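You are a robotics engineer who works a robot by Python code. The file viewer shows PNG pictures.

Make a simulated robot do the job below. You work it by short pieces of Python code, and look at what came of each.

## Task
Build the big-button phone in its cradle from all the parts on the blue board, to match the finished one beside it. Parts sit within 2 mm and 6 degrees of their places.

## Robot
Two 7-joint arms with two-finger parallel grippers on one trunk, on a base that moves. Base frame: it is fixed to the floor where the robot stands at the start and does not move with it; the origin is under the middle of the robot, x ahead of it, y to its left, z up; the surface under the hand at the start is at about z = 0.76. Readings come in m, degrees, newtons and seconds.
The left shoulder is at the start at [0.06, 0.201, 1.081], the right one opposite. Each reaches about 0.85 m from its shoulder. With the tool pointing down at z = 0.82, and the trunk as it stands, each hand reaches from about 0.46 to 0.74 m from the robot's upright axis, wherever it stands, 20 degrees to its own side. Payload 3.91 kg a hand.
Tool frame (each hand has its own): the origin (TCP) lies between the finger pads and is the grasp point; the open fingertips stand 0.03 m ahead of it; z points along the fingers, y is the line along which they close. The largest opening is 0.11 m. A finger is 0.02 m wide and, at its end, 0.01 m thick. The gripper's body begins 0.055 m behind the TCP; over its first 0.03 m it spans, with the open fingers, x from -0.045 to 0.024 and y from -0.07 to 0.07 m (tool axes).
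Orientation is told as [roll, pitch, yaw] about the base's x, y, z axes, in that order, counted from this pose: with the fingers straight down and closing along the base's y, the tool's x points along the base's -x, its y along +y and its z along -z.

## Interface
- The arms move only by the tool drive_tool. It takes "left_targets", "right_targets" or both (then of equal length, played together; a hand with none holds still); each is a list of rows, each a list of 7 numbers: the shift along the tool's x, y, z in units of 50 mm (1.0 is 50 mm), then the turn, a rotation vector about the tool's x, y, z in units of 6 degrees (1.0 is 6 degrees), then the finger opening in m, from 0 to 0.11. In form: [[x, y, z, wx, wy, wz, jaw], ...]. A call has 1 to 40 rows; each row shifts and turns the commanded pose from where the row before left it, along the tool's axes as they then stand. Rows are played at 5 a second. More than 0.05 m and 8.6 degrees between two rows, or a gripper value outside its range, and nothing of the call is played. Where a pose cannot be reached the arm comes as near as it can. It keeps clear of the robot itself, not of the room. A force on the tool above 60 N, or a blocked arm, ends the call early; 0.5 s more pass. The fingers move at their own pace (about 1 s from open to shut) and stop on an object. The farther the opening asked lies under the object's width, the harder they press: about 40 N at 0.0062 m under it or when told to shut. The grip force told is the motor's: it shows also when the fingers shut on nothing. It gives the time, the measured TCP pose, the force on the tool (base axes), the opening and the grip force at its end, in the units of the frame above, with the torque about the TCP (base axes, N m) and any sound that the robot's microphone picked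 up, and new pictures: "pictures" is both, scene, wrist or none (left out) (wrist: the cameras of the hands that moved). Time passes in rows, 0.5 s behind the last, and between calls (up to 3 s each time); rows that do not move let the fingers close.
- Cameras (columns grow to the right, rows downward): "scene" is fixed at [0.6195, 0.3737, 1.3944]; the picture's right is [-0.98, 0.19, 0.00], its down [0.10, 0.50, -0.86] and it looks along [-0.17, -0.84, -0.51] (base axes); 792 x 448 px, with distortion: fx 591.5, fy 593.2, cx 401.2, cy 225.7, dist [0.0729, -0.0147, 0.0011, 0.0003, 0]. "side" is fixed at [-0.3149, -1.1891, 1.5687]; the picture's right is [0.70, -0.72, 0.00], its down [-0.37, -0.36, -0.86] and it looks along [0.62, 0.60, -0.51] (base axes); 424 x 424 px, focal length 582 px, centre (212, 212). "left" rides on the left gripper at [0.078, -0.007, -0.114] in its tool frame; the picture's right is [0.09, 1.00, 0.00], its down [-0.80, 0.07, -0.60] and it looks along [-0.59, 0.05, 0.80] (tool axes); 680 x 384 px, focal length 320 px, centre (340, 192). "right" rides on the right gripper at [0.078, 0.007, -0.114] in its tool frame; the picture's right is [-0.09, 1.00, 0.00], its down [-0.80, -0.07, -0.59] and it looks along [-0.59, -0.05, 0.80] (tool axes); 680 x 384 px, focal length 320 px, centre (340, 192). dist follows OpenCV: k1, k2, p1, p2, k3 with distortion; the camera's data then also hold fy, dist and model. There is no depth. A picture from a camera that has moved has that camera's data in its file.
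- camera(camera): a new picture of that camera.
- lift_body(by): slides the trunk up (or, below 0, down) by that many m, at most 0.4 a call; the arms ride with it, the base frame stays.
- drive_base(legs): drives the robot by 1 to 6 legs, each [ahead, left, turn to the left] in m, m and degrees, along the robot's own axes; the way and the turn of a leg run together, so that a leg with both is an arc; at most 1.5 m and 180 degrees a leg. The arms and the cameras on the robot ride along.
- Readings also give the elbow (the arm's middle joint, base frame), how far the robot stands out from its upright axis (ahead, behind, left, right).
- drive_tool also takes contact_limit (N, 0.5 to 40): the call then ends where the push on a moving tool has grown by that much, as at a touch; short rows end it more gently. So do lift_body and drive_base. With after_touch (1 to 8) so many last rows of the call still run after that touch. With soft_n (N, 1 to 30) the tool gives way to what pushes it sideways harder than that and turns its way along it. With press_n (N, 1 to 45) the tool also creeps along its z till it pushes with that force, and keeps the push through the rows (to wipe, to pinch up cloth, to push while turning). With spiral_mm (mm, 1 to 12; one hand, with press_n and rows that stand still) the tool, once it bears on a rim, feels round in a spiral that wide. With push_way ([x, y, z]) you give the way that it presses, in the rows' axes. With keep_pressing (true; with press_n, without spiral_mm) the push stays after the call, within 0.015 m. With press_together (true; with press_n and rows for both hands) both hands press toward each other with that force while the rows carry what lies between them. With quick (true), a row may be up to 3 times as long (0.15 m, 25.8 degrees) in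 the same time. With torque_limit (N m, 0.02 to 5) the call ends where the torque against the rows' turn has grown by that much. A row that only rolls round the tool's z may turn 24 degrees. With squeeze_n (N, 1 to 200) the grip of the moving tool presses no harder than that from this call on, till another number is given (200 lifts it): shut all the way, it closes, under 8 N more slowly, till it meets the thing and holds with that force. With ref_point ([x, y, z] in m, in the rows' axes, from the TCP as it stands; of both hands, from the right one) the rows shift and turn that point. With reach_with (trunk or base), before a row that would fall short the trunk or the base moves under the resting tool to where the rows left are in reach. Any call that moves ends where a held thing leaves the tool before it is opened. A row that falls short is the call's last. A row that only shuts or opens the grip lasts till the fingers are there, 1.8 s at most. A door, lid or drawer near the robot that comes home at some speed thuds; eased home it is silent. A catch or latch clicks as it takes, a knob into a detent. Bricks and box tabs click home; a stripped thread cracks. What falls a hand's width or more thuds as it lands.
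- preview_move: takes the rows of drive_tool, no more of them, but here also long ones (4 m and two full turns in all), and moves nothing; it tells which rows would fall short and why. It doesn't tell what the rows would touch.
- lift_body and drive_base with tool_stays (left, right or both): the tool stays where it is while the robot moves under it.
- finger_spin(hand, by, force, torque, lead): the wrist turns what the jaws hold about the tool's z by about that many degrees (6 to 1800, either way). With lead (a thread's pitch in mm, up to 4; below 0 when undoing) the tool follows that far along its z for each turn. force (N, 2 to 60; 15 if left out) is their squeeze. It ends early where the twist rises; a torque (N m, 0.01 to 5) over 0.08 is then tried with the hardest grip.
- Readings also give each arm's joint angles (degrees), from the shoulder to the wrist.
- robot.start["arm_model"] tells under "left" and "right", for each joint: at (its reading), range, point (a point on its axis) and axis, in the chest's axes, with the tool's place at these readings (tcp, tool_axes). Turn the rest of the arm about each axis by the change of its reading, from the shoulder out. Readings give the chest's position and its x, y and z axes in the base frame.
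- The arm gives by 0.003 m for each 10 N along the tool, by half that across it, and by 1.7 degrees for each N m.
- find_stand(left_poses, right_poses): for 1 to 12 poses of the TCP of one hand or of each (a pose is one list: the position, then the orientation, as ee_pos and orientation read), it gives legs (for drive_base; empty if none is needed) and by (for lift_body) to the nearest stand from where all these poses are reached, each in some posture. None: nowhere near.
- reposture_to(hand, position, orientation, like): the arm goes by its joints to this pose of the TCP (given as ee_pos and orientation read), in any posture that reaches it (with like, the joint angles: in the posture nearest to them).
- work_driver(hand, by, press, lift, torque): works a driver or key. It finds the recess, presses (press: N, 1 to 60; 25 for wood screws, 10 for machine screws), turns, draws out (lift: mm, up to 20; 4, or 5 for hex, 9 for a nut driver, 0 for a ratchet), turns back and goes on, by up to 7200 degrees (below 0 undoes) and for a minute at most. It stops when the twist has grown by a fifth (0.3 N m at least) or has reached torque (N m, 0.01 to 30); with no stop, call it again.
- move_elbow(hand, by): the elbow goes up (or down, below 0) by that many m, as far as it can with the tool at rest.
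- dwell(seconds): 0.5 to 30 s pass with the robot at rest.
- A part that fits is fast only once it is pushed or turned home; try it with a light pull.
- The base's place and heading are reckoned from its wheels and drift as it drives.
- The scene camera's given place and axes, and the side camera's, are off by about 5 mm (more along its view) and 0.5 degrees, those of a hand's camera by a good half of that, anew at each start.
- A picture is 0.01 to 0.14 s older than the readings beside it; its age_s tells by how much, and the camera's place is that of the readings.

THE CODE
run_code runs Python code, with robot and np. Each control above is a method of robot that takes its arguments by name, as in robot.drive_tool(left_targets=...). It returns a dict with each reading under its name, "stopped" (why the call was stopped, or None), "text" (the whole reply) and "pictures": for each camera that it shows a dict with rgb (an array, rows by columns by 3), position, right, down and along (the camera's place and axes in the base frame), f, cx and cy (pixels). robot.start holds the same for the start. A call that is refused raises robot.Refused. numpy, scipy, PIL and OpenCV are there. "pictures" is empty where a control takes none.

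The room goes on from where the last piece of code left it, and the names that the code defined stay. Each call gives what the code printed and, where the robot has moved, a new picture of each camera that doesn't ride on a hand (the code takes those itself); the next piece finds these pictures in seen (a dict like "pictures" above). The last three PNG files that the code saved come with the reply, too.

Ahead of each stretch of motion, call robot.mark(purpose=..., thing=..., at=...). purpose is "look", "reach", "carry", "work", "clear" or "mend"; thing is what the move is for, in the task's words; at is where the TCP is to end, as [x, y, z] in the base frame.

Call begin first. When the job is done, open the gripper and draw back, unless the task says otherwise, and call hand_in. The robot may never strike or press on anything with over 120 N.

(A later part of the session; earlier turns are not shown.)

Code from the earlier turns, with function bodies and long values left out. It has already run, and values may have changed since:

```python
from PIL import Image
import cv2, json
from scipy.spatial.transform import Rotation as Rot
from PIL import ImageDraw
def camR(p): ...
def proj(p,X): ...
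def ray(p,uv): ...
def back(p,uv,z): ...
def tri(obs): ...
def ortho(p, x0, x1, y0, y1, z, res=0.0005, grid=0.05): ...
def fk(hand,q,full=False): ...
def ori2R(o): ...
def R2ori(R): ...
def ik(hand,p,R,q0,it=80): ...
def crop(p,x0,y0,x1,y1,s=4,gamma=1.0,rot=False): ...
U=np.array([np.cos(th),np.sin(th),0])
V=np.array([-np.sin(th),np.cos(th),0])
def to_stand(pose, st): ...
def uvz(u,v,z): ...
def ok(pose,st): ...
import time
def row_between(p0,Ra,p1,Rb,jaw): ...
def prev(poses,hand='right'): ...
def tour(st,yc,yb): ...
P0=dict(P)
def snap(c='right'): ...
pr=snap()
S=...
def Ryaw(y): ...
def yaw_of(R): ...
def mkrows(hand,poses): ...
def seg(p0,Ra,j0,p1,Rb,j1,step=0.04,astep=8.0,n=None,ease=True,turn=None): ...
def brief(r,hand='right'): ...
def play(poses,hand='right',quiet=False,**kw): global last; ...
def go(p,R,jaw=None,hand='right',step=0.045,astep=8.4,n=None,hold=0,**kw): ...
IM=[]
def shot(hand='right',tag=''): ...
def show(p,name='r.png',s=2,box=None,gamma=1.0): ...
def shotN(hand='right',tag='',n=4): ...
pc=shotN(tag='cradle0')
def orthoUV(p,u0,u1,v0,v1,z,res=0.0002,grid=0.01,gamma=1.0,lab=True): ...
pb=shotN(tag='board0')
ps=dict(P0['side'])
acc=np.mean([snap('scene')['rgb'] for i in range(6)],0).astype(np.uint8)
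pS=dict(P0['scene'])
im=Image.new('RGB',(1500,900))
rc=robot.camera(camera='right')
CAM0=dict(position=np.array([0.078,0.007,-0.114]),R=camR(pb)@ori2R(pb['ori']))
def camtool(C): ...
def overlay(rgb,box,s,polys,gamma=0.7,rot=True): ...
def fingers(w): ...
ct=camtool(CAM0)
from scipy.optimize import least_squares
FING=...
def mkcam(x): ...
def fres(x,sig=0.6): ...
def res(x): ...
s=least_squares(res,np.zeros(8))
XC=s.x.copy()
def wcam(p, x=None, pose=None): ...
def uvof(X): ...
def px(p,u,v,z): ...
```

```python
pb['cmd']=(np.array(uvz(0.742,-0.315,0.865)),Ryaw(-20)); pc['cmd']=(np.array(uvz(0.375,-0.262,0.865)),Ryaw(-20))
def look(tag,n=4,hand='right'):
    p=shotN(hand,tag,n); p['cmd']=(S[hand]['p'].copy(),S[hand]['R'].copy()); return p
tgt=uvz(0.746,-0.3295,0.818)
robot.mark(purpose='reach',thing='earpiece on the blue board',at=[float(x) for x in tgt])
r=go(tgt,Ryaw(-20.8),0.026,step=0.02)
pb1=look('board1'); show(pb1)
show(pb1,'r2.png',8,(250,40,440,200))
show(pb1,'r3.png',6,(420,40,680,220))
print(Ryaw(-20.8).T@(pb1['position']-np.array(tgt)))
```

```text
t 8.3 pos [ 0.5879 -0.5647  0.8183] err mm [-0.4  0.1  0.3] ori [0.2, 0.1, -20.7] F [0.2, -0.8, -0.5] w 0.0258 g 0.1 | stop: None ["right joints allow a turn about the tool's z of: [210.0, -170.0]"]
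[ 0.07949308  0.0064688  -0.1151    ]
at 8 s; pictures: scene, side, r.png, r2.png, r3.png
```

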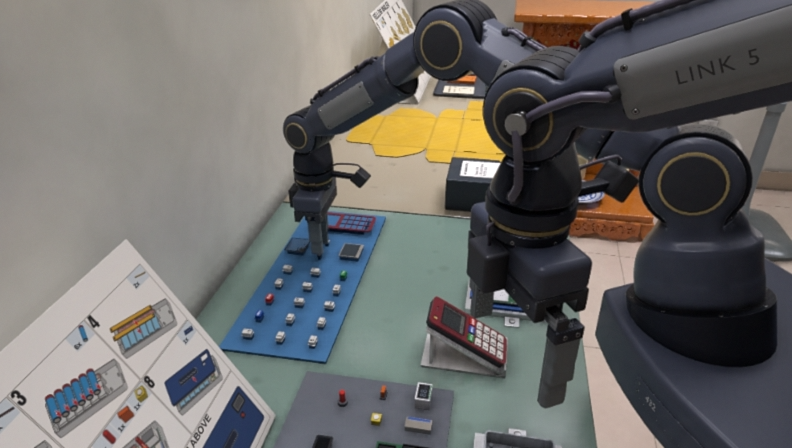

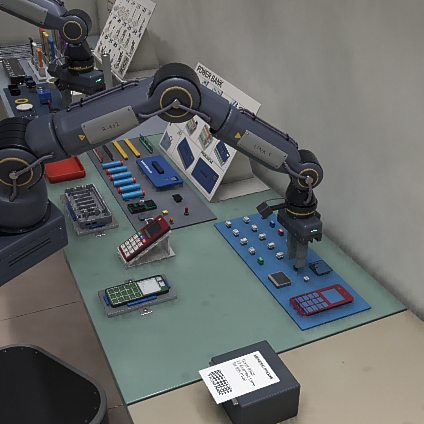

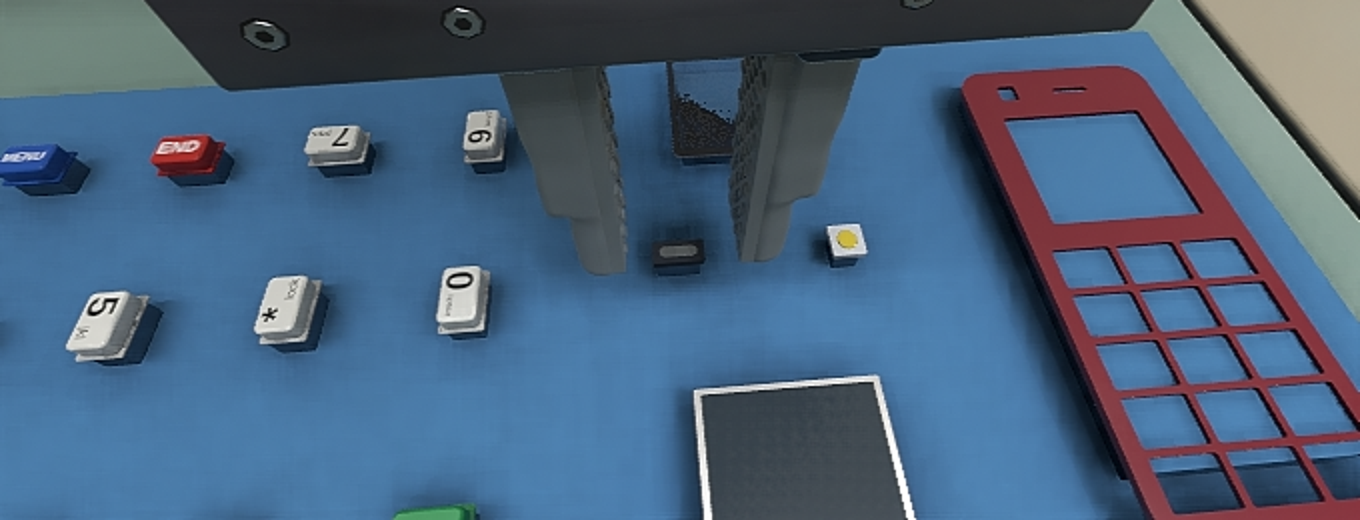

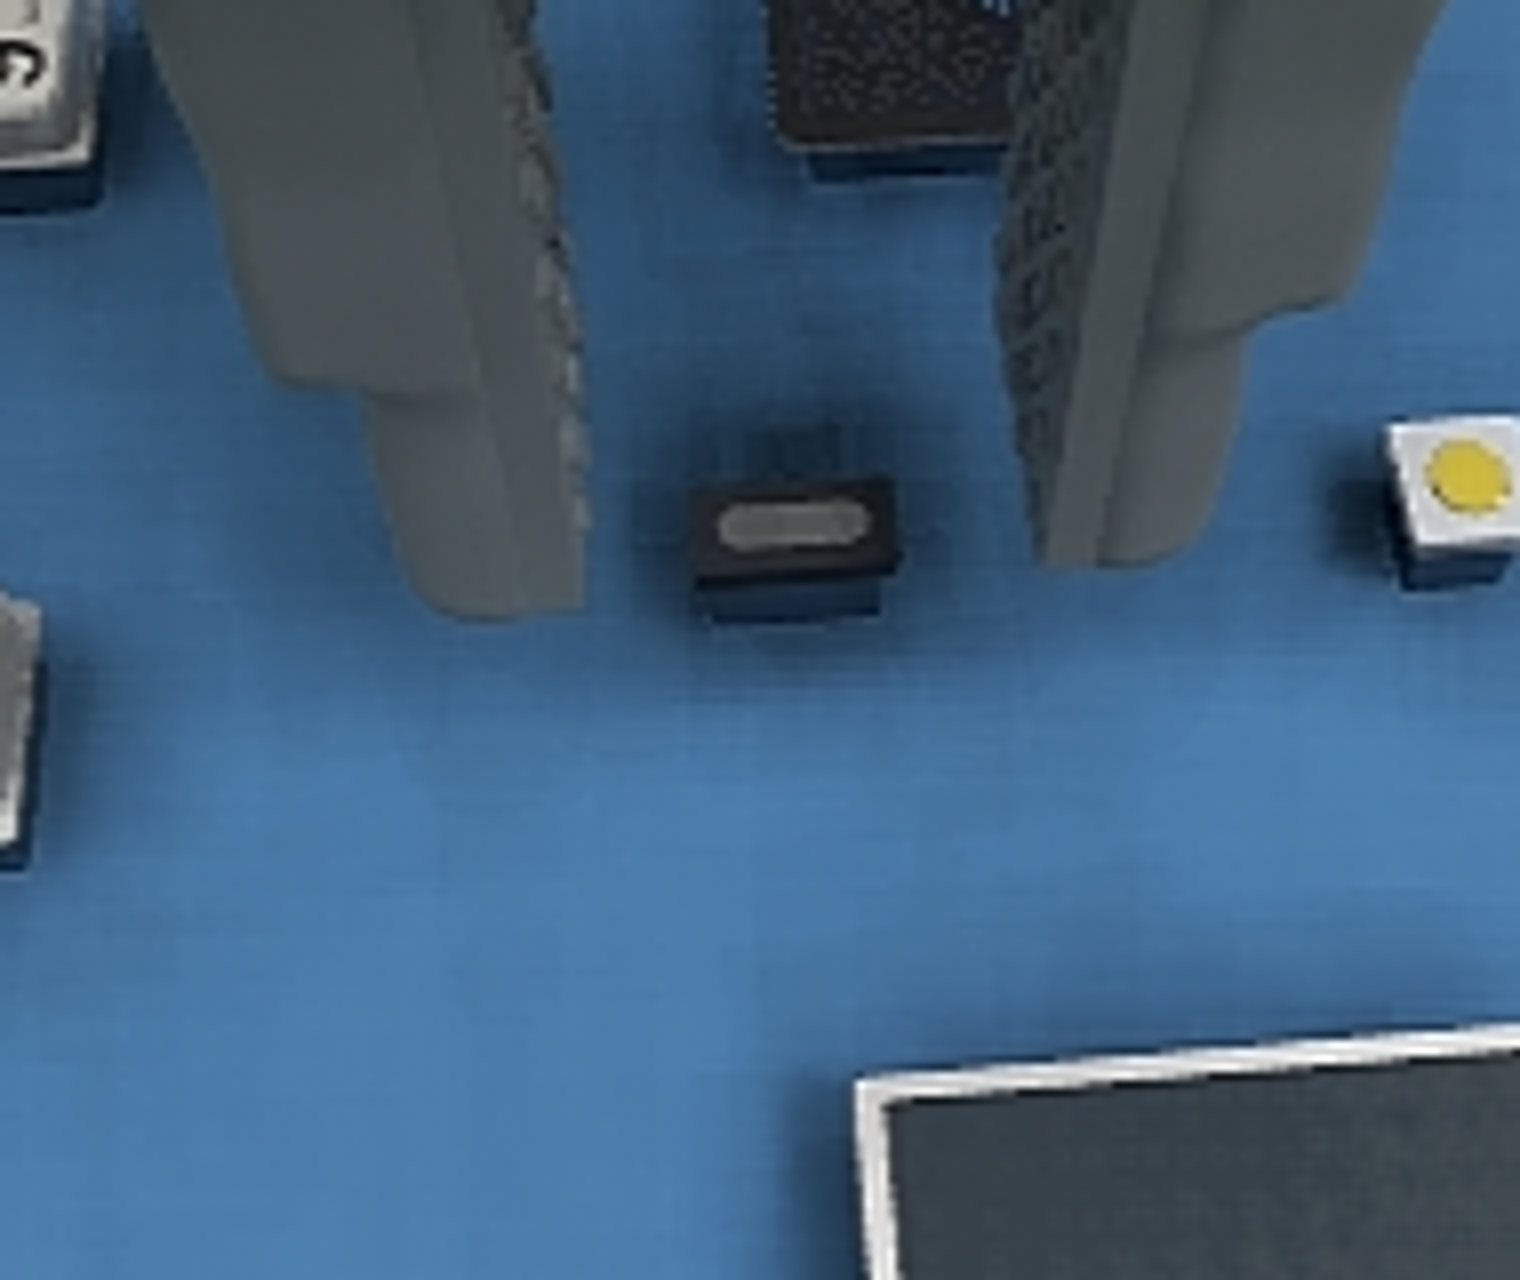

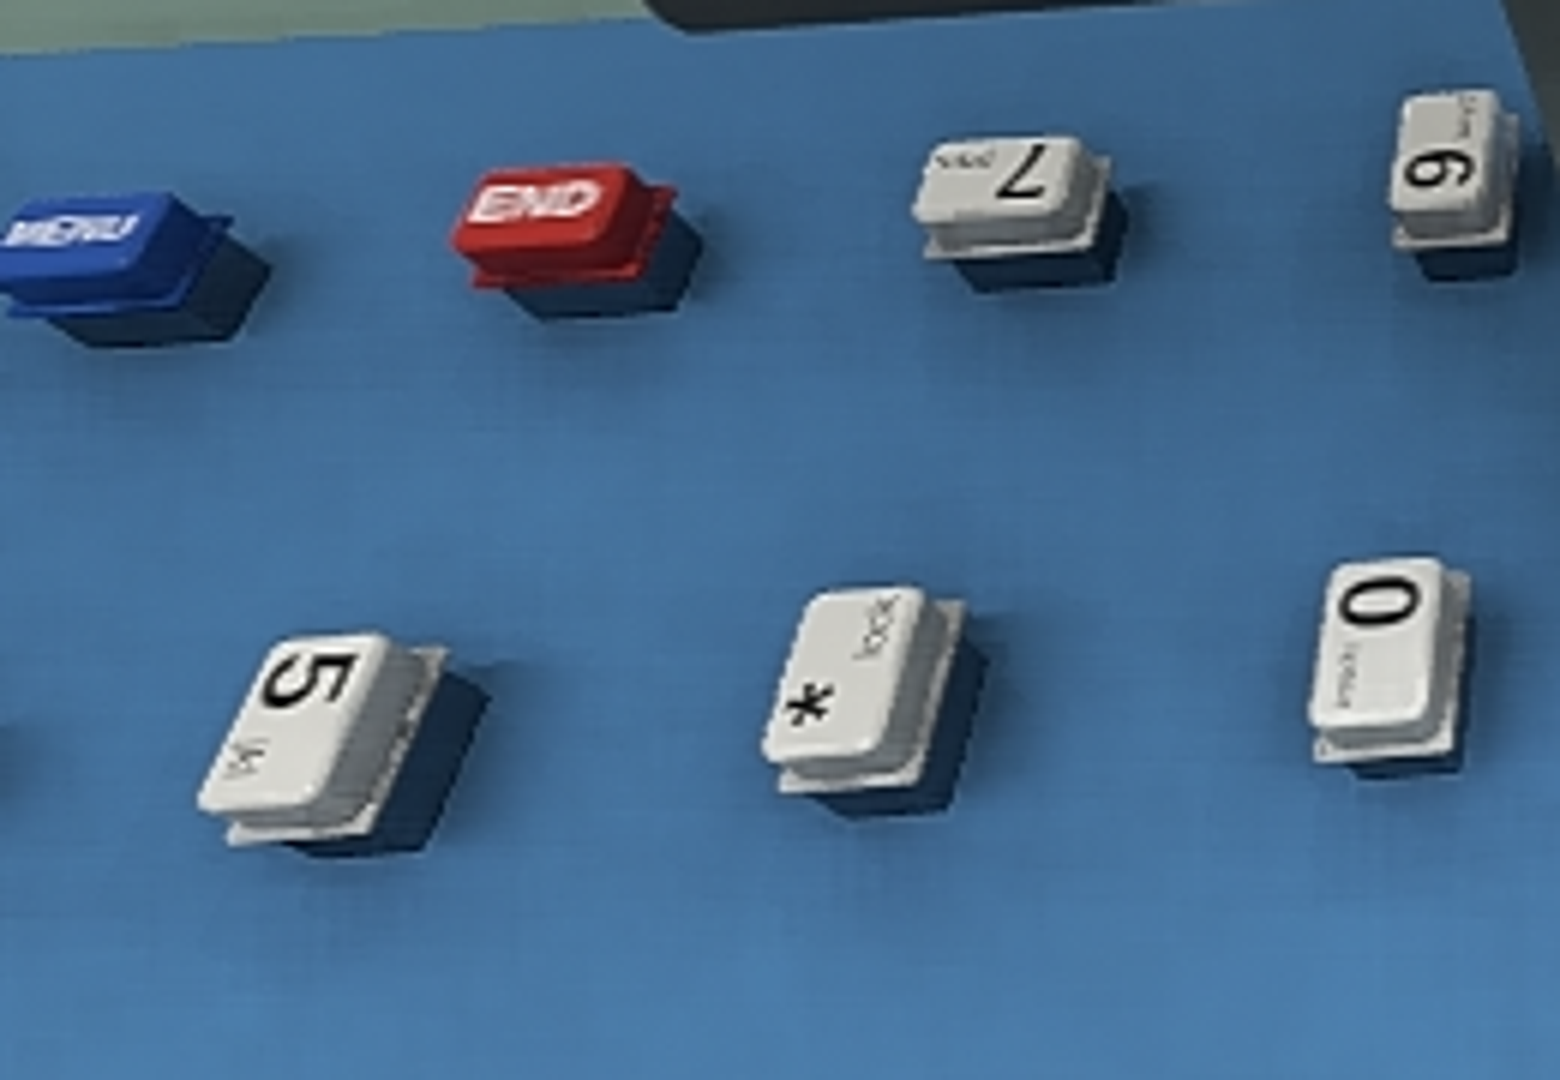

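```python
open('vis.py','w').write('''
import numpy as np, cv2
from scipy.spatial.transform import Rotation as Rot
from scipy.optimize import least_squares
F=319.8; CX=340.; CY=192.
class Cam:
    def __init__(s,o,R,off=(0,0)): s.o=np.array(o,float); s.R=np.array(R,float); s.off=np.array(off,float)
    def proj(s,X):
        c=(np.asarray(X,float)-s.o)@s.R.T
        return c[...,:2]/c[...,2:]*F+np.array([CX,CY])+s.off
    def ray(s,uv):
        uv=np.asarray(uv,float); d=np.concatenate([(uv-[CX,CY])/F,np.ones(uv.shape[:-1]+(1,))],-1); return d@s.R
    def back(s,uv,z):
        d=s.ray(uv); return s.o+d*((z-s.o[2])/d[...,2:])
    def shifted(s,off): return Cam(s.o,s.R,off)
def rect(a,b,r=0,n=4):
    # a along x, b along y, counter-clockwise
    if r<=0: return np.array([[a,b],[-a,b],[-a,-b],[a,-b]])/2
    out=[]
    for k,(sx,sy) in enumerate([(1,1),(-1,1),(-1,-1),(1,-1)]):
        t=np.linspace(0,np.pi/2,n)+k*np.pi/2
        out.append(np.c_[sx*(a/2-r)+r*np.cos(t),sy*(b/2-r)+r*np.sin(t)])
    return np.vstack(out)
def disc(r,n=16):
    t=np.arange(n)*2*np.pi/n; return np.c_[r*np.cos(t),r*np.sin(t)]
def place(poly,c,yaw):
    a=np.radians(yaw); R=np.array([[np.cos(a),-np.sin(a)],[np.sin(a),np.cos(a)]]); return poly@R.T+np.asarray(c)[:2]
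def flat(poly,z,i): return [(i,np.c_[poly,np.full(len(poly),z)])]
def prism(poly,z0,z1,o,name,top=True,inner=False,yaw=0):
    out=[]; n=len(poly); e=np.roll(poly,-1,0)-poly; N=np.c_[e[:,1],-e[:,0]]
    if inner: N=-N
    vis=((o[:2]-poly)*N).sum(1)>0
    a=np.radians(yaw); ax=np.array([np.cos(a),np.sin(a)]); ay=np.array([-np.sin(a),np.cos(a)])
    for k in np.nonzero(vis)[0]:
        p,q=poly[k],poly[(k+1)%n]
        out.append((name+('x' if abs(N[k]@ax)>abs(N[k]@ay) else 'y'),np.array([[*p,z0],[*q,z0],[*q,z1],[*p,z1]])))
    if top: out+=flat(poly,z1,name+'t')
    return out
SS=8
def raster(cam,faces,box,ids):
    x0,y0,x1,y1=box; im=np.zeros(((y1-y0)*SS,(x1-x0)*SS),np.uint8)
    for i,P in faces:
        uv=(cam.proj(P)-[x0,y0])*SS-0.5
        if i not in ids: ids[i]=len(ids)+1
        cv2.fillPoly(im,[np.round(uv*16).astype(np.int32)],ids[i],cv2.LINE_8,4)
    return im
def bases(im,ids,sig=0.45,sharp=0.0):
    h,w=im.shape[0]//SS,im.shape[1]//SS
    cell=(np.arange(im.shape[0])//SS)[:,None]*w+(np.arange(im.shape[1])//SS)[None,:]
    n=len(ids)+1
    cov=np.bincount((cell*n+im).ravel(),minlength=h*w*n).reshape(h,w,n).astype(np.float32)/SS**2
    B=[]
    for k in range(n):
        c=cv2.GaussianBlur(cov[...,k],(0,0),sig) if sig>0 else cov[...,k]
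        if sharp: c=c+sharp*(c-cv2.GaussianBlur(c,(0,0),1.0))
        B.append(c)
    return np.stack(B,-1),cov
class Patch:
    sig=0.4; sharp=0.5
    def __init__(s,rgb,cam,faces,pad=4,ign=(),box=None,mask=None):
        uv=np.vstack([cam.proj(P) for i,P in faces if i not in ign])
        s.box=box or (max(0,int(uv[:,0].min())-pad),max(0,int(uv[:,1].min())-pad),min(680,int(uv[:,0].max())+pad+1),min(384,int(uv[:,1].max())+pad+1))
        x0,y0,x1,y1=s.box; s.I=rgb[y0:y1,x0:x1].astype(np.float32); s.ids={'bg':0}; s.ids={}
        s.ign=ign; s.ext=None if mask is None else mask[y0:y1,x0:x1]
        s.pad=pad; s.prep(cam,faces)
    def prep(s,cam,faces):
        im=raster(cam,faces,s.box,s.ids); B,cov=bases(im,s.ids,0)
        obj=(1-cov[...,0])>0.05
        w=cv2.dilate(obj.astype(np.uint8),cv2.getStructuringElement(cv2.MORPH_ELLIPSE,(2*s.pad-1,2*s.pad-1))).astype(np.float32)
        for i in s.ign:
            if i in s.ids: w*=cov[...,s.ids[i]]<0.3
        if s.ext is not None: w*=s.ext
        s.w0=w; s.w=w.copy(); s.ao=cv2.GaussianBlur(1-cov[...,0],(0,0),3.0)
    def model(s,cam,faces,w=None):
        im=raster(cam,faces,s.box,s.ids); B,cov=bases(im,s.ids,s.sig,s.sharp)
        for i in s.ign:
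            if i in s.ids and i.endswith('*') and i[:-1] in s.ids: B[...,s.ids[i[:-1]]]+=B[...,s.ids[i]]; B[...,s.ids[i]]=0
        h,wd=B.shape[:2]; yy,xx=np.mgrid[-1:1:h*1j,-1:1:wd*1j]; bg=B[...,0]
        A=np.concatenate([B,np.stack([bg*xx,bg*yy,bg*s.ao],-1)],-1).reshape(h*wd,-1)
        W=(s.w if w is None else w).reshape(-1,1); Y=s.I.reshape(-1,3)
        Aw=A*W; c=np.linalg.solve(Aw.T@Aw+0.02*np.eye(A.shape[1]),Aw.T@(Y*W)+0.02*Y.mean(0))
        s.col=c
        return (A@c).reshape(h,wd,3)
    def res(s,cam,faces): return ((s.model(cam,faces)-s.I)*s.w[...,None]).ravel()
    def reweight(s,cam,faces,k=18):
        e=np.sqrt(((s.model(cam,faces)-s.I)**2).mean(-1)); s.w=s.w0/np.sqrt(1+(e/k)**2)
def gn(fun,x,steps,iters=8,post=None,lam=1e-3,tol=0.05):
    x=np.array(x,float); steps=np.broadcast_to(steps,x.shape).astype(float)
    for it in range(iters):
        r=fun(x); J=np.stack([(fun(x+np.eye(len(x))[k]*steps[k])-fun(x-np.eye(len(x))[k]*steps[k]))/2 for k in range(len(x))],1)
        H=J.T@J; d=-np.linalg.solve(H+lam*np.diag(np.diag(H))+1e-6*np.eye(len(x)),J.T@r)
        d*=min(1,8/max(np.abs(d).max(),1e-9))
        c0=r@r; best=None
        for a in (1.6,1,0.5):
            rr=fun(x+a*d*steps)
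            if rr@rr<c0: c0=rr@rr; best=a
        if best is None: break
        x=x+best*d*steps
        if post: post(x)
        if np.abs(best*d).max()<tol: break
    return x
''')
import importlib,sys; sys.path.insert(0,'.')
import vis; importlib.reload(vis); from vis import *
WM=np.array([U,V,[0,0,1.]])   # base -> uv frame
def pose_uv(t,R): return WM@np.array(t)*1000, WM@R
def cam_of(pose,x=None):
    C=mkcam(XC if x is None else x); t,R=pose
    return Cam(t+R@C['position']*1000,C['R']@R.T)
def ccam(p): return cam_of(pose_uv(*p['cmd']))
def key_faces(o,c,yaw,z,G,ped=True,cap=True):
    f=[]
    if ped: f+=prism(place(rect(G['pb'],G['pa']),c,yaw),z-G['h']-G['hp'],z-G['h'],o,'p',yaw=yaw)
    if cap:
        f+=prism(place(rect(G['B'],G['A']),c,yaw),z-G['h'],z-G['h']+G['tf'],o,'f',yaw=yaw)
        f+=prism(place(rect(G['b'],G['a'],G['r']),c,yaw),z-G['h']+G['tf'],z,o,'c',yaw=yaw)
        f+=flat(place(rect(G['b']-2.2,G['a']-2.2),c,yaw),z,'ct*')
    return f
G=dict(a=15,b=10,r=1.8,A=16,B=11,tf=0.5,h=5.5,pa=13,pb=9,hp=6)
def viewfit(items,name='a.png',s=8):
    # items: (patch,cam,faces)
    ims=[]
    for pt,cam,f in items:
        m=np.clip(pt.model(cam,f),0,255).astype(np.uint8); I=pt.I.astype(np.uint8)
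        e=np.clip(128+2*(m.astype(float)-I)*(pt.w0[...,None]>0),0,255).astype(np.uint8)
        ims.append(np.vstack([cv2.resize(a[::-1,::-1],None,fx=s,fy=s,interpolation=cv2.INTER_NEAREST) for a in (I,m,e)]))
    H=max(a.shape[0] for a in ims); out=np.hstack([np.pad(a,((0,H-a.shape[0]),(0,4),(0,0))) for a in ims]); Image.fromarray(out).save(name)
c1=ccam(pb1); c0=ccam(pb)
def unrot(X,Y,box,s): return np.array([box[2]-X/s,box[3]-Y/s])
bx=(420,40,680,220)
K0={'0':(unrot(1378,642,bx,6),-90),'*':(unrot(843,672,bx,6),90),'5':(unrot(293,720,bx,6),-90),'7':(unrot(1000,178,bx,6),180),'END':(unrot(543,205,bx,6),0)}
ZK=775.
KP={k:np.r_[c1.back(uv,ZK)[:2],y-0.8] for k,(uv,y) in K0.items()}
print({k:v.round(1) for k,v in KP.items()})
items=[]
for k in KP:
    f=key_faces(c1.o,KP[k],KP[k][2],ZK,G); items.append((Patch(pb1['rgb'],c1,f,ign=('ct*',)),c1,f))
viewfit(items,'a.png',6)
```

```text
{'0': array([ 741.2, -272.6,  -90.8]), '*': array([ 743.2, -228.1,   89.2]), '5': array([ 743.8, -183.8,  -90.8]), '7': array([ 794.8, -230. ,  179.2]), 'END': array([ 796.3, -185.6,   -0.8])}
at 8 s; pictures: a.png
```

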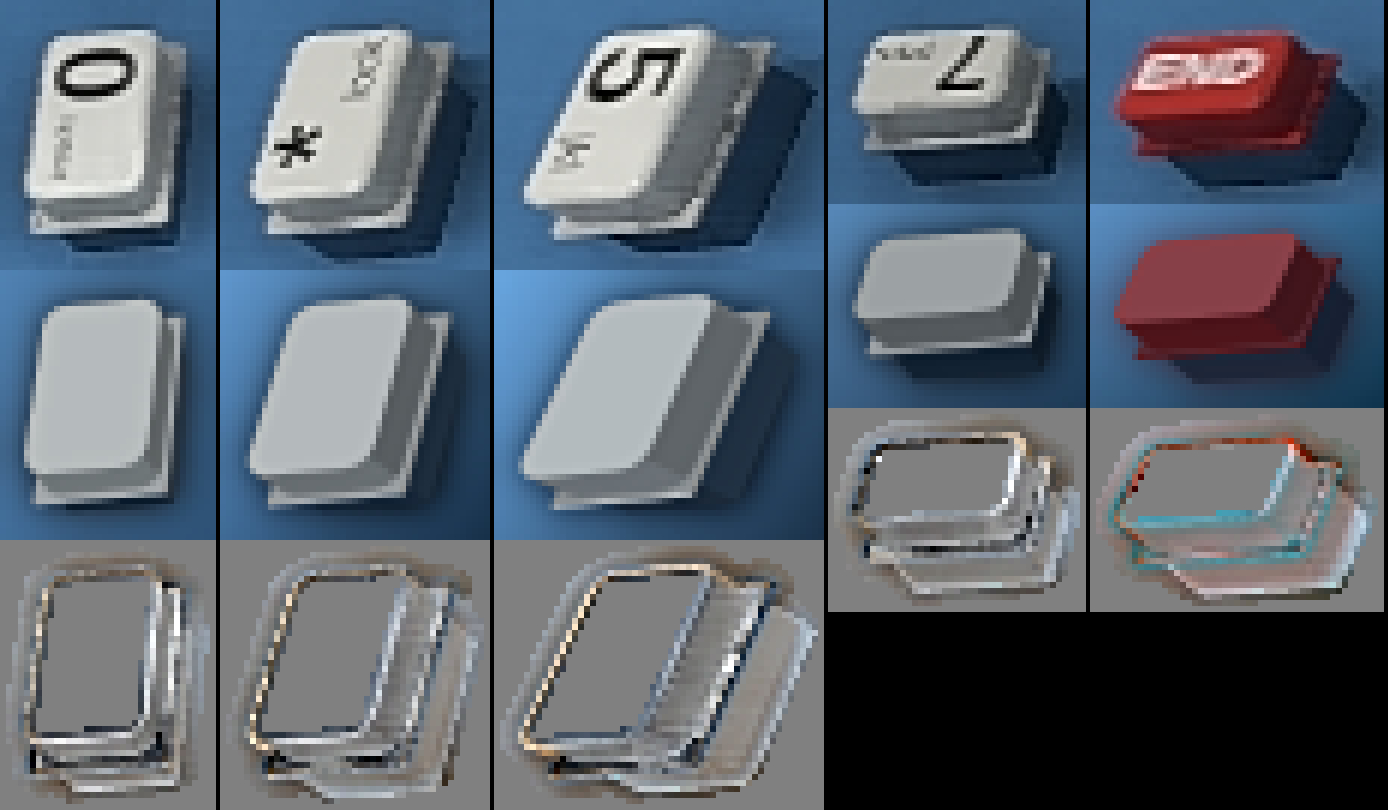

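```python
def jointfit(blocks,shared,sstep,iters=8,verbose=True):
    # blocks: dict(x,step,patch,fn(x,shared)->(cam,faces))
    shared=np.array(shared,float); sstep=np.broadcast_to(sstep,shared.shape).astype(float); ns=len(shared)
    for it in range(iters):
        Hs=np.zeros((ns,ns)); gs=np.zeros(ns); keep=[]; cost=0
        for b in blocks:
            f=lambda x,s: b['patch'].res(*b['fn'](x,s))
            if it in (0,2,4): b['patch'].prep(*b['fn'](b['x'],shared))
            if it>0: b['patch'].reweight(*b['fn'](b['x'],shared))
            x=b['x']; st=np.broadcast_to(b['step'],x.shape); r_=f(x,shared); cost+=r_@r_
            Jx=np.stack([(f(x+np.eye(len(x))[k]*st[k],shared)-f(x-np.eye(len(x))[k]*st[k],shared))/2 for k in range(len(x))],1)
            Js=np.stack([(f(x,shared+np.eye(ns)[k]*sstep[k])-f(x,shared-np.eye(ns)[k]*sstep[k]))/2 for k in range(ns)],1) if ns else np.zeros((len(r_),0))
            Hx=np.linalg.inv(Jx.T@Jx+1e-3*np.eye(len(x))); C=Jx.T@Js; gx=Jx.T@r_
            Hs+=Js.T@Js-C.T@Hx@C; gs+=Js.T@r_-C.T@Hx@gx; keep.append((Hx,C,gx,st))
        ds=-np.linalg.solve(Hs+1e-3*np.diag(np.diag(Hs))+1e-3*np.eye(ns),gs) if ns else np.zeros(0)
        ds=np.clip(1.3*ds,-5,5); shared=shared+ds*sstep; m=0
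        for b,(Hx,C,gx,st) in zip(blocks,keep):
            d=np.clip(-Hx@(1.3*gx+C@ds),-5,5); b['x']=b['x']+d*st; m=max(m,np.abs(d).max())
        if verbose: print(it,round(cost),shared.round(2))
        if max(m,np.abs(ds).max() if ns else 0)<0.08 and it>1: break
    return shared
GK=list(G.keys())
blocks=[]
for nm,p in (('pb1',pb1),('pb',pb)):
    cam=ccam(p)
    for k in KP:
        fn=lambda x,s,cam=cam:(cam,key_faces(cam.o,x,x[2],ZK,dict(zip(GK,s))))
        b=dict(k=k,im=nm,x=KP[k].copy(),step=np.array([0.15,0.15,1.0]),fn=fn); b['patch']=Patch(p['rgb'],*fn(b['x'],list(G.values())),pad=4,ign=('ct*',)); blocks.append(b)
t0=time.time()
sh=jointfit(blocks,list(G.values()),0.2,iters=8); G=dict(zip(GK,sh)); print({k:round(v,2) for k,v in G.items()},time.time()-t0)
for b in blocks: print(b['im'],b['k'],b['x'].round(2))
viewfit([(b['patch'],*b['fn'](b['x'],sh)) for b in blocks[:5]],'a.png',6)
```

```text
0 17334507 [14.71  9.8   1.66 15.87 11.07  0.74  5.69 13.28  9.64  5.65]
1 2575204 [14.65  9.73  1.62 15.9  11.14  0.74  5.66 13.36  9.61  6.12]
2 2574470 [14.62  9.67  1.59 15.91 11.12  0.79  5.68 13.34  9.46  6.58]
3 2392476 [14.61  9.64  1.54 15.9  11.15  0.74  5.65 13.4   9.45  7.  ]
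4 2446953 [14.59  9.63  1.55 15.89 11.14  0.8   5.7  13.55  9.28  7.37]
5 2344295 [14.56  9.61  1.5  15.85 11.08  0.79  5.73 13.85  9.05  7.66]
6 2281688 [14.56  9.6   1.5  15.87 11.06  0.78  5.7  13.98  8.84  7.83]
7 2250563 [14.55  9.58  1.47 15.86 11.06  0.79  5.74 14.01  8.78  7.83]
{'a': np.float64(14.55), 'b': np.float64(9.58), 'r': np.float64(1.47), 'A': np.float64(15.86), 'B': np.float64(11.06), 'tf': np.float64(0.79), 'h': np.float64(5.74), 'pa': np.float64(14.01), 'pb': np.float64(8.78), 'hp': np.float64(7.83)} 11.120188474655151
pb1 0 [ 741.33 -272.6   -91.36]
pb1 * [ 743.35 -228.15   88.79]
pb1 5 [ 743.8  -183.93  -91.8 ]
pb1 7 [ 794.93 -229.74  178.81]
pb1 END [ 796.07 -185.58   -1.98]
pb 0 [ 741.26 -272.08  -91.1 ]
pb * [ 742.85 -227.94   89.04]
pb 5 [ 743.09 -183.98  -91.5 ]
pb 7 [ 795.64 -229.01  179.57]
pb END [ 796.62 -183.91   -2.27]
at 8 s; pictures: a.png
```

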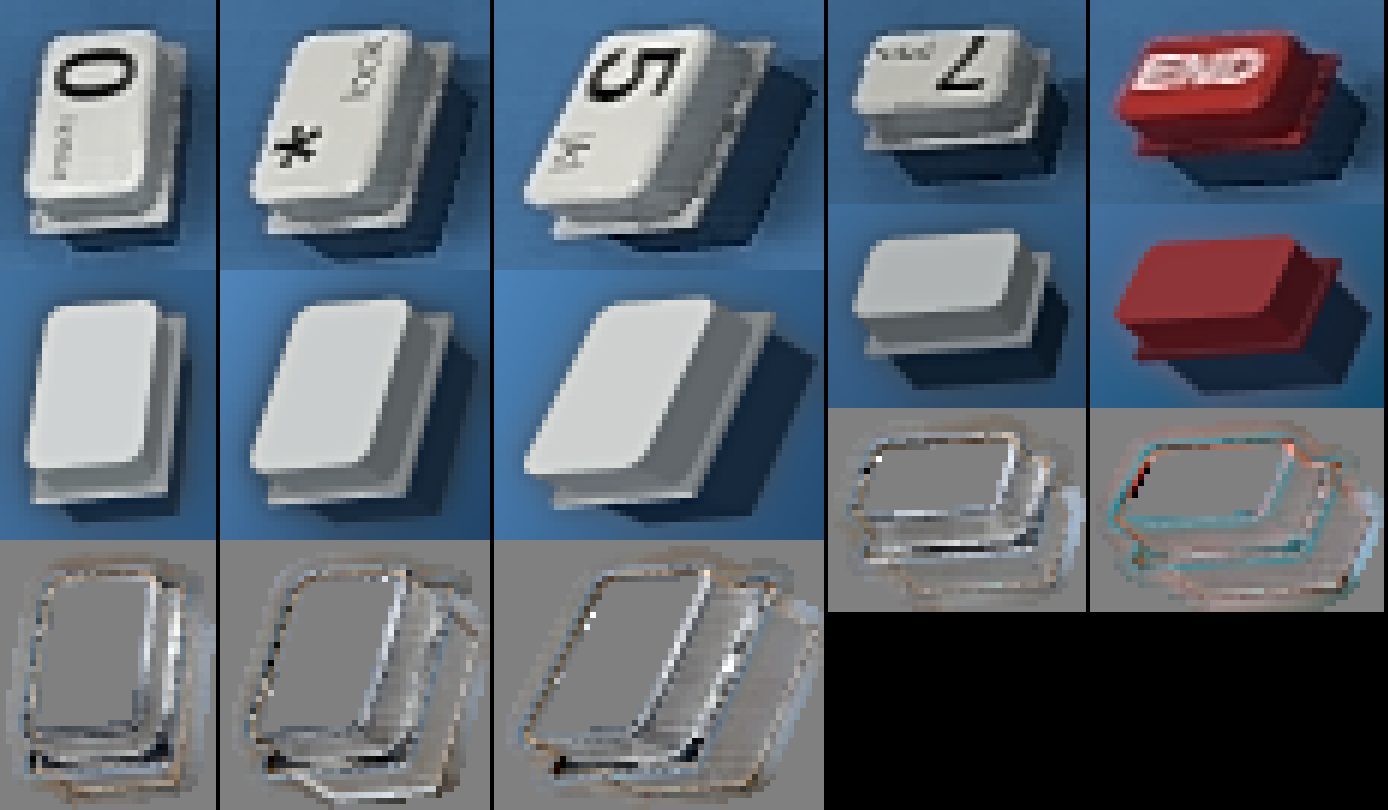

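```python
def spk_faces(o,c,yaw,z,g,ped=True,part=True):
    f=[]
    if ped: f+=prism(place(rect(g['pb'],g['pa']),c,yaw),z-g['h']-g['hp'],z-g['h'],o,'p',yaw=yaw)
    if part:
        f+=prism(place(rect(g['b'],g['a']),c,yaw),z-g['h'],z,o,'c',yaw=yaw)
        f+=flat(place(rect(g['gb'],g['ga'],g['gb']/2-0.01),c,yaw),z+0.05,'g')
    return f
def led_faces(o,c,yaw,z,g,ped=True,part=True):
    f=[]
    if ped: f+=prism(place(rect(g['pa'],g['pa']),c,yaw),z-g['h']-g['hp'],z-g['h'],o,'p',yaw=yaw)
    if part:
        f+=prism(place(rect(g['a'],g['a']),c,yaw),z-g['h'],z,o,'c',yaw=yaw)
        f+=prism(place(disc(g['r']),c,yaw),z,z+g['hd'],o,'g')
    return f
GS=dict(a=14,b=7,h=2.5,ga=10.5,gb=3.2,pa=12,pb=5,hp=8)
GL=dict(a=9.5,h=2,r=2.8,hd=0.3,pa=7.5,hp=8)
bx=(250,40,440,200)
ZS=772.; ZL=771.5
xs=np.r_[c1.back(unrot(795,527,bx,8),ZS)[:2],-1]; xl=np.r_[c1.back(unrot(1466,480,bx,8),ZL)[:2],-1]
bl={}
for nm,fac,g,x0,z in (('spk',spk_faces,GS,xs,ZS),('led',led_faces,GL,xl,ZL)):
    B=[]; keys=list(g.keys())
    for im,p in (('pb1',pb1),('pb',pb)):
        cam=ccam(p)
        fn=lambda x,s,cam=cam,fac=fac,keys=keys,z=z:(cam,fac(cam.o,x,x[2],z,dict(zip(keys,s))))
        b=dict(k=nm,im=im,x=x0.copy(),step=np.array([0.15,0.15,1.0]),fn=fn); b['patch']=Patch(p['rgb'],*fn(b['x'],list(g.values())),pad=4); B.append(b)
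    jointfit([dict(b,fn=lambda x,s,b=b,g=g:b['fn'](x,list(g.values()))) for b in B],[],[],iters=3,verbose=False)
    sh=jointfit(B,list(g.values()),0.2,iters=12,verbose=False); g.update(dict(zip(keys,sh))); print(nm,{k:round(float(v),2) for k,v in g.items()},[b['x'].round(2) for b in B])
    bl[nm]=[(b['patch'],*b['fn'](b['x'],sh)) for b in B]
viewfit(bl['spk']+bl['led'],'a.png',10)
```

```text
spk {'a': 13.82, 'b': 6.45, 'h': 2.11, 'ga': 10.22, 'gb': 3.02, 'pa': 11.68, 'pb': 3.97, 'hp': 9.16} [array([ 748.64, -329.3 ,   -2.24]), array([ 747.15, -328.35,   -1.35])]
led {'a': 9.13, 'h': 1.88, 'r': 2.72, 'hd': 0.62, 'pa': 7.01, 'hp': 8.02} [array([ 747.47, -375.58,   -0.93]), array([ 7.4616e+02, -3.7437e+02, -4.7000e-01])]
at 8 s; pictures: a.png
```

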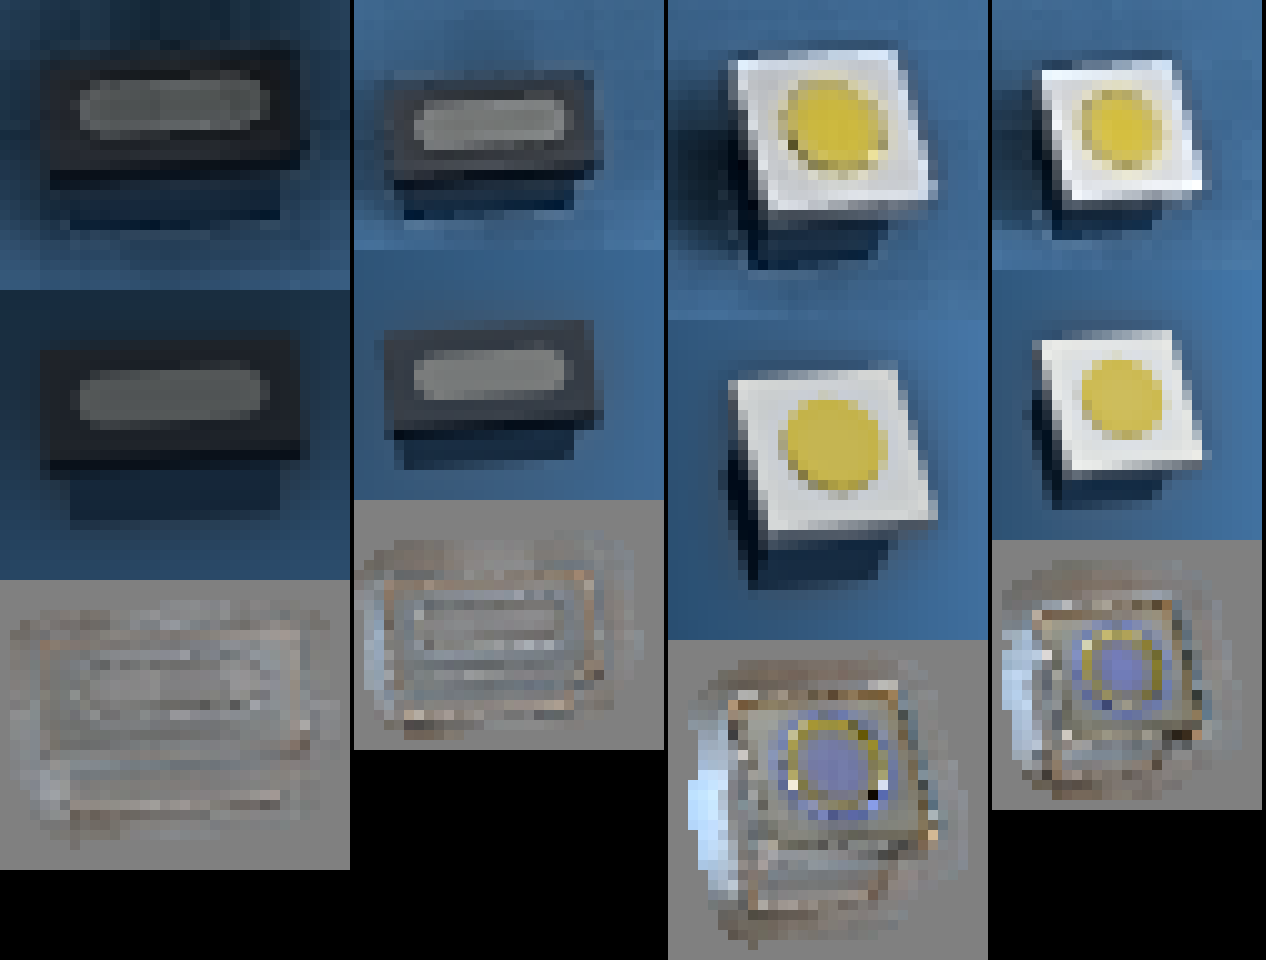

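```python
shk=list(G.values())
viewfit([(b['patch'],*b['fn'](b['x'],shk)) for b in blocks[5:]],'a.png',7)
OBS={}
for b in blocks:
    cam=b['fn'](b['x'],shk)[0]; OBS[(b['im'],b['k'])]=cam.proj([b['x'][0],b['x'][1],ZK])
for nm,z,xx in (('spk',ZS,[(748.64,-329.3),(747.15,-328.35)]),('led',ZL,[(747.47,-375.58),(746.16,-374.37)])):
    for im,c,x in zip(('pb1','pb'),(c1,c0),xx): OBS[(im,nm)]=c.proj([*x,z])
names=list(KP)+['spk','led']
def pert(pose,d): return pose[0]+d[:3],Rot.from_rotvec(np.radians(d[3:6])).as_matrix()@pose[1]
def res(x):
    out=[]; d0,d1=x[:6],x[6:12]; zk,zs=x[12:14]; pts=x[14:].reshape(-1,2)
    for im,p,d in (('pb',pb,d0),('pb1',pb1,d1)):
        cam=cam_of(pert(pose_uv(*p['cmd']),d))
        for i,k in enumerate(names):
            z=zk if i<5 else zs if k=='spk' else zs-0.25
            out+=list((cam.proj([*pts[i],z])-OBS[(im,k)])/0.15)
        out+=list(d[:3]/0.7)+list(d[3:]/0.2)
    out.append((zk-zs-3.5)/0.5)
    return np.array(out)
x0=np.r_[np.zeros(12),775,772,np.array([KP[k][:2] for k in KP]+[xs[:2],xl[:2]]).ravel()]
s=least_squares(res,x0); print(s.x[:14].round(2)); print(s.x[14:].reshape(-1,2).round(1)); print((s.fun).round(1))
for p in (pb,pb1): print(p['age_s'],R2ori(camR(p).T@CAM0['R']))
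```

```text
[ 8.2000e-01 -2.1000e-01  1.6000e-01 -2.3000e-01  4.7000e-01  5.0000e-02
 -8.2000e-01  2.1000e-01 -1.6000e-01  2.4000e-01 -7.8000e-01 -3.0000e-02
  7.7907e+02  7.7649e+02]
[[ 739.5 -273.5]
 [ 741.3 -230.2]
 [ 741.7 -187. ]
 [ 792.4 -231.3]
 [ 793.5 -187.7]
 [ 745.9 -328.6]
 [ 744.7 -373.5]]
[-0.8 -3.8  0.5  0.   1.9  2.5  1.  -2.5 -2.5  0.1 -0.9  3.1  0.5  0.5
  1.2 -0.3  0.2 -1.2  2.4  0.3  0.7  3.2 -0.4 -0.1 -1.6 -2.3 -0.7  2.2
  2.   0.2  0.7 -2.6 -0.4 -0.5 -1.2  0.3 -0.2  1.2 -3.9 -0.2 -1.8]
0.039 [-1.59027734e-15  1.00000000e-01 -2.02000000e+01]
0.043 [  0.07791752   0.25629069 -20.76687466]
at 8 s; pictures: a.png
```

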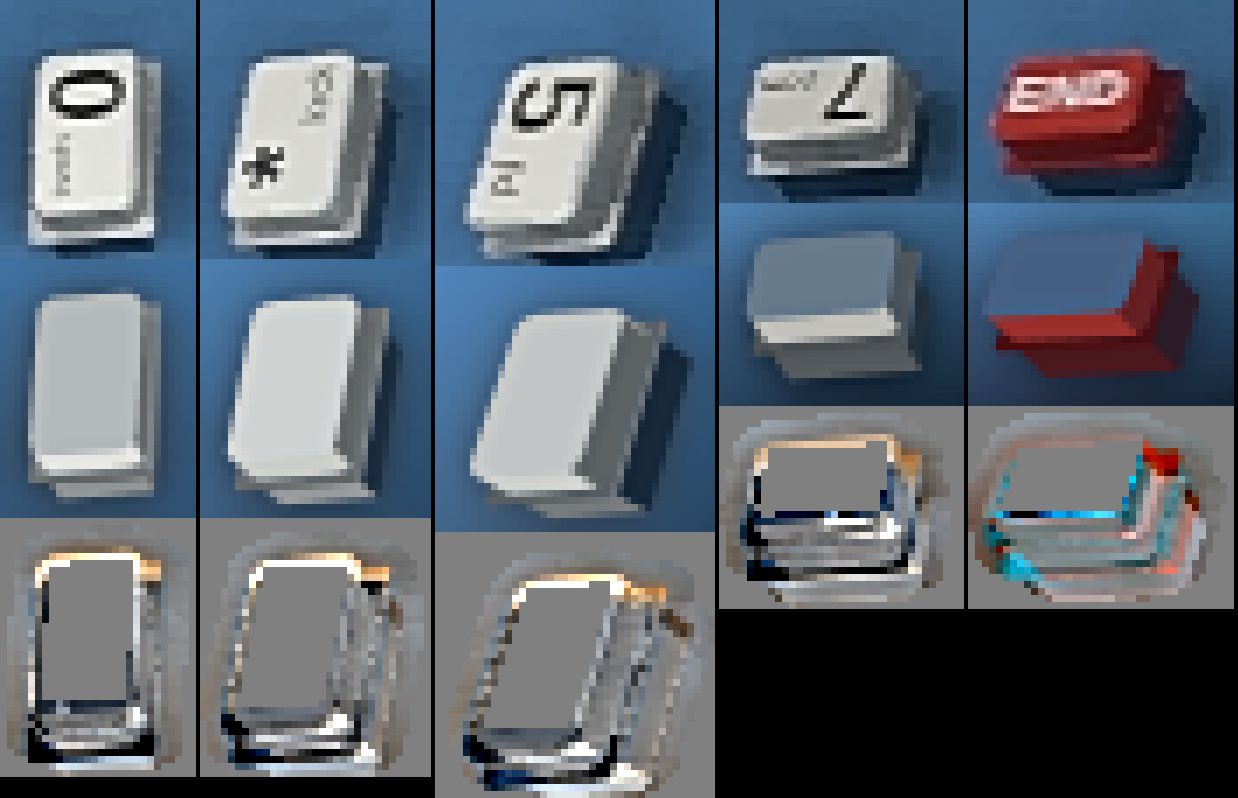

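```python
def coarse(rgb,cam,faces,rad=6,ign=(),pad=3,mask=None):
    pt=Patch(rgb,cam,faces,pad=pad,ign=ign,mask=mask); x0,y0,x1,y1=pt.box
    im=raster(cam,faces,pt.box,pt.ids); B,cov=bases(im,pt.ids,0.6,0)
    for i in ign:
        if i in pt.ids and i.endswith('*') and i[:-1] in pt.ids: B[...,pt.ids[i[:-1]]]+=B[...,pt.ids[i]]; B[...,pt.ids[i]]=0
    w=pt.w0.ravel()>0; A=B.reshape(-1,B.shape[-1])[w]; Pm=np.linalg.pinv(A,rcond=0.02)
    big=np.pad(rgb,((rad,rad),(rad,rad),(0,0)),mode='edge').astype(np.float32); best=(9,0,0)
    for dy in range(-rad,rad+1):
        for dx in range(-rad,rad+1):
            Y=big[y0+rad+dy:y1+rad+dy,x0+rad+dx:x1+rad+dx].reshape(-1,3)[w]
            e=((A@(Pm@Y)-Y)**2).sum()/(((Y-Y.mean(0))**2).sum()+1e-6)
            if e<best[0]: best=(e,dx,dy)
    return np.array(best[1:],float),best[0]
def fitobj(rgb,cam,mk,x0,z,ign=(),rad=6,pad=4,mask=None,iters=7,fixyaw=False):
    # mk(o,x)->faces ; x=(u,v,yaw) at height z
    x0=np.array(x0,float)
    if rad:
        off,e=coarse(rgb,cam,mk(cam.o,x0),rad,ign,mask=mask)
        x0[:2]=cam.back(cam.proj([x0[0],x0[1],z])+off,z)[:2]
    if fixyaw:
        yw=x0[2]; fn=lambda x,s:(cam,mk(cam.o,np.r_[x,yw])); b=dict(x=x0[:2],step=np.array([0.15,0.15]),fn=fn)
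    else:
        fn=lambda x,s:(cam,mk(cam.o,x)); b=dict(x=x0,step=np.array([0.15,0.15,1.0]),fn=fn)
    b['patch']=Patch(rgb,*fn(b['x'],0),pad=pad,ign=ign,mask=mask)
    jointfit([b],[],[],iters=iters,verbose=False)
    item=(b['patch'],*fn(b['x'],0))
    x=np.r_[b['x'],yw] if fixyaw else b['x']
    return x,item
mkkey=lambda z,ped=True,cap=True:(lambda o,x:key_faces(o,x,x[2],z,G,ped,cap))
items=[]
for b in blocks:
    cam=b['fn'](b['x'],shk)[0]; p=pb if b['im']=='pb' else pb1
    b['x'],it=fitobj(p['rgb'],cam,mkkey(ZK),b['x'],ZK,('ct*',)); b['patch']=it[0]
sh=jointfit(blocks,list(G.values()),0.2,iters=10,verbose=False); G=dict(zip(GK,sh)); print({k:round(float(v),2) for k,v in G.items()})
shk=list(G.values())
for b in blocks:
    print(b['im'],b['k'],b['x'].round(2))
    cam=b['fn'](b['x'],shk)[0]; OBS[(b['im'],b['k'])]=cam.proj([b['x'][0],b['x'][1],ZK])
viewfit([(b['patch'],*b['fn'](b['x'],shk)) for b in blocks[2:8]],'a.png',6)
np.set_printoptions(suppress=True,linewidth=160)
s=least_squares(res,x0); print(s.x[:14].round(2)); print(s.x[14:].reshape(-1,2).round(1)); print((s.fun).round(1)); print(np.sqrt(np.diag(np.linalg.inv(s.jac.T@s.jac)))[12:14])
```

```text
{'a': 14.53, 'b': 9.57, 'r': 1.52, 'A': 15.68, 'B': 11.25, 'tf': 0.68, 'h': 5.92, 'pa': 13.89, 'pb': 8.87, 'hp': 7.67}
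pb1 0 [ 741.32 -272.59  -91.27]
pb1 * [ 743.35 -228.13   88.71]
pb1 5 [ 743.8  -183.9   -91.76]
pb1 7 [ 794.91 -229.75  178.71]
pb1 END [ 796.11 -185.53   -2.1 ]
pb 0 [ 739.64 -272.12  -91.53]
pb * [ 741.46 -227.95   89.  ]
pb 5 [ 741.69 -183.99  -91.54]
pb 7 [ 792.58 -229.36  179.17]
pb END [ 793.69 -185.38   -2.66]
[  0.48  -0.48   0.16  -0.04  -0.06  -0.12  -0.48   0.48  -0.16   0.01   0.02   0.13 778.35 774.85]
[[ 739.1 -273.3]
 [ 741.  -229.8]
 [ 741.3 -186.6]
 [ 791.4 -231.3]
 [ 792.5 -188. ]
 [ 746.7 -328.7]
 [ 745.5 -374. ]]
[ 0.  -0.2  0.1 -0.1  0.   0.2 -0.   0.2 -0.1 -0.1 -0.1  0.1  0.1  0.   0.7 -0.7  0.2 -0.2 -0.3 -0.6 -0.   0.2 -0.   0.1 -0.  -0.2  0.  -0.2  0.1  0.1  0.1
 -0.1 -0.1 -0.  -0.7  0.7 -0.2  0.   0.1  0.6 -0. ]
[3.66152124 3.69114738]
at 8 s; pictures: a.png
```

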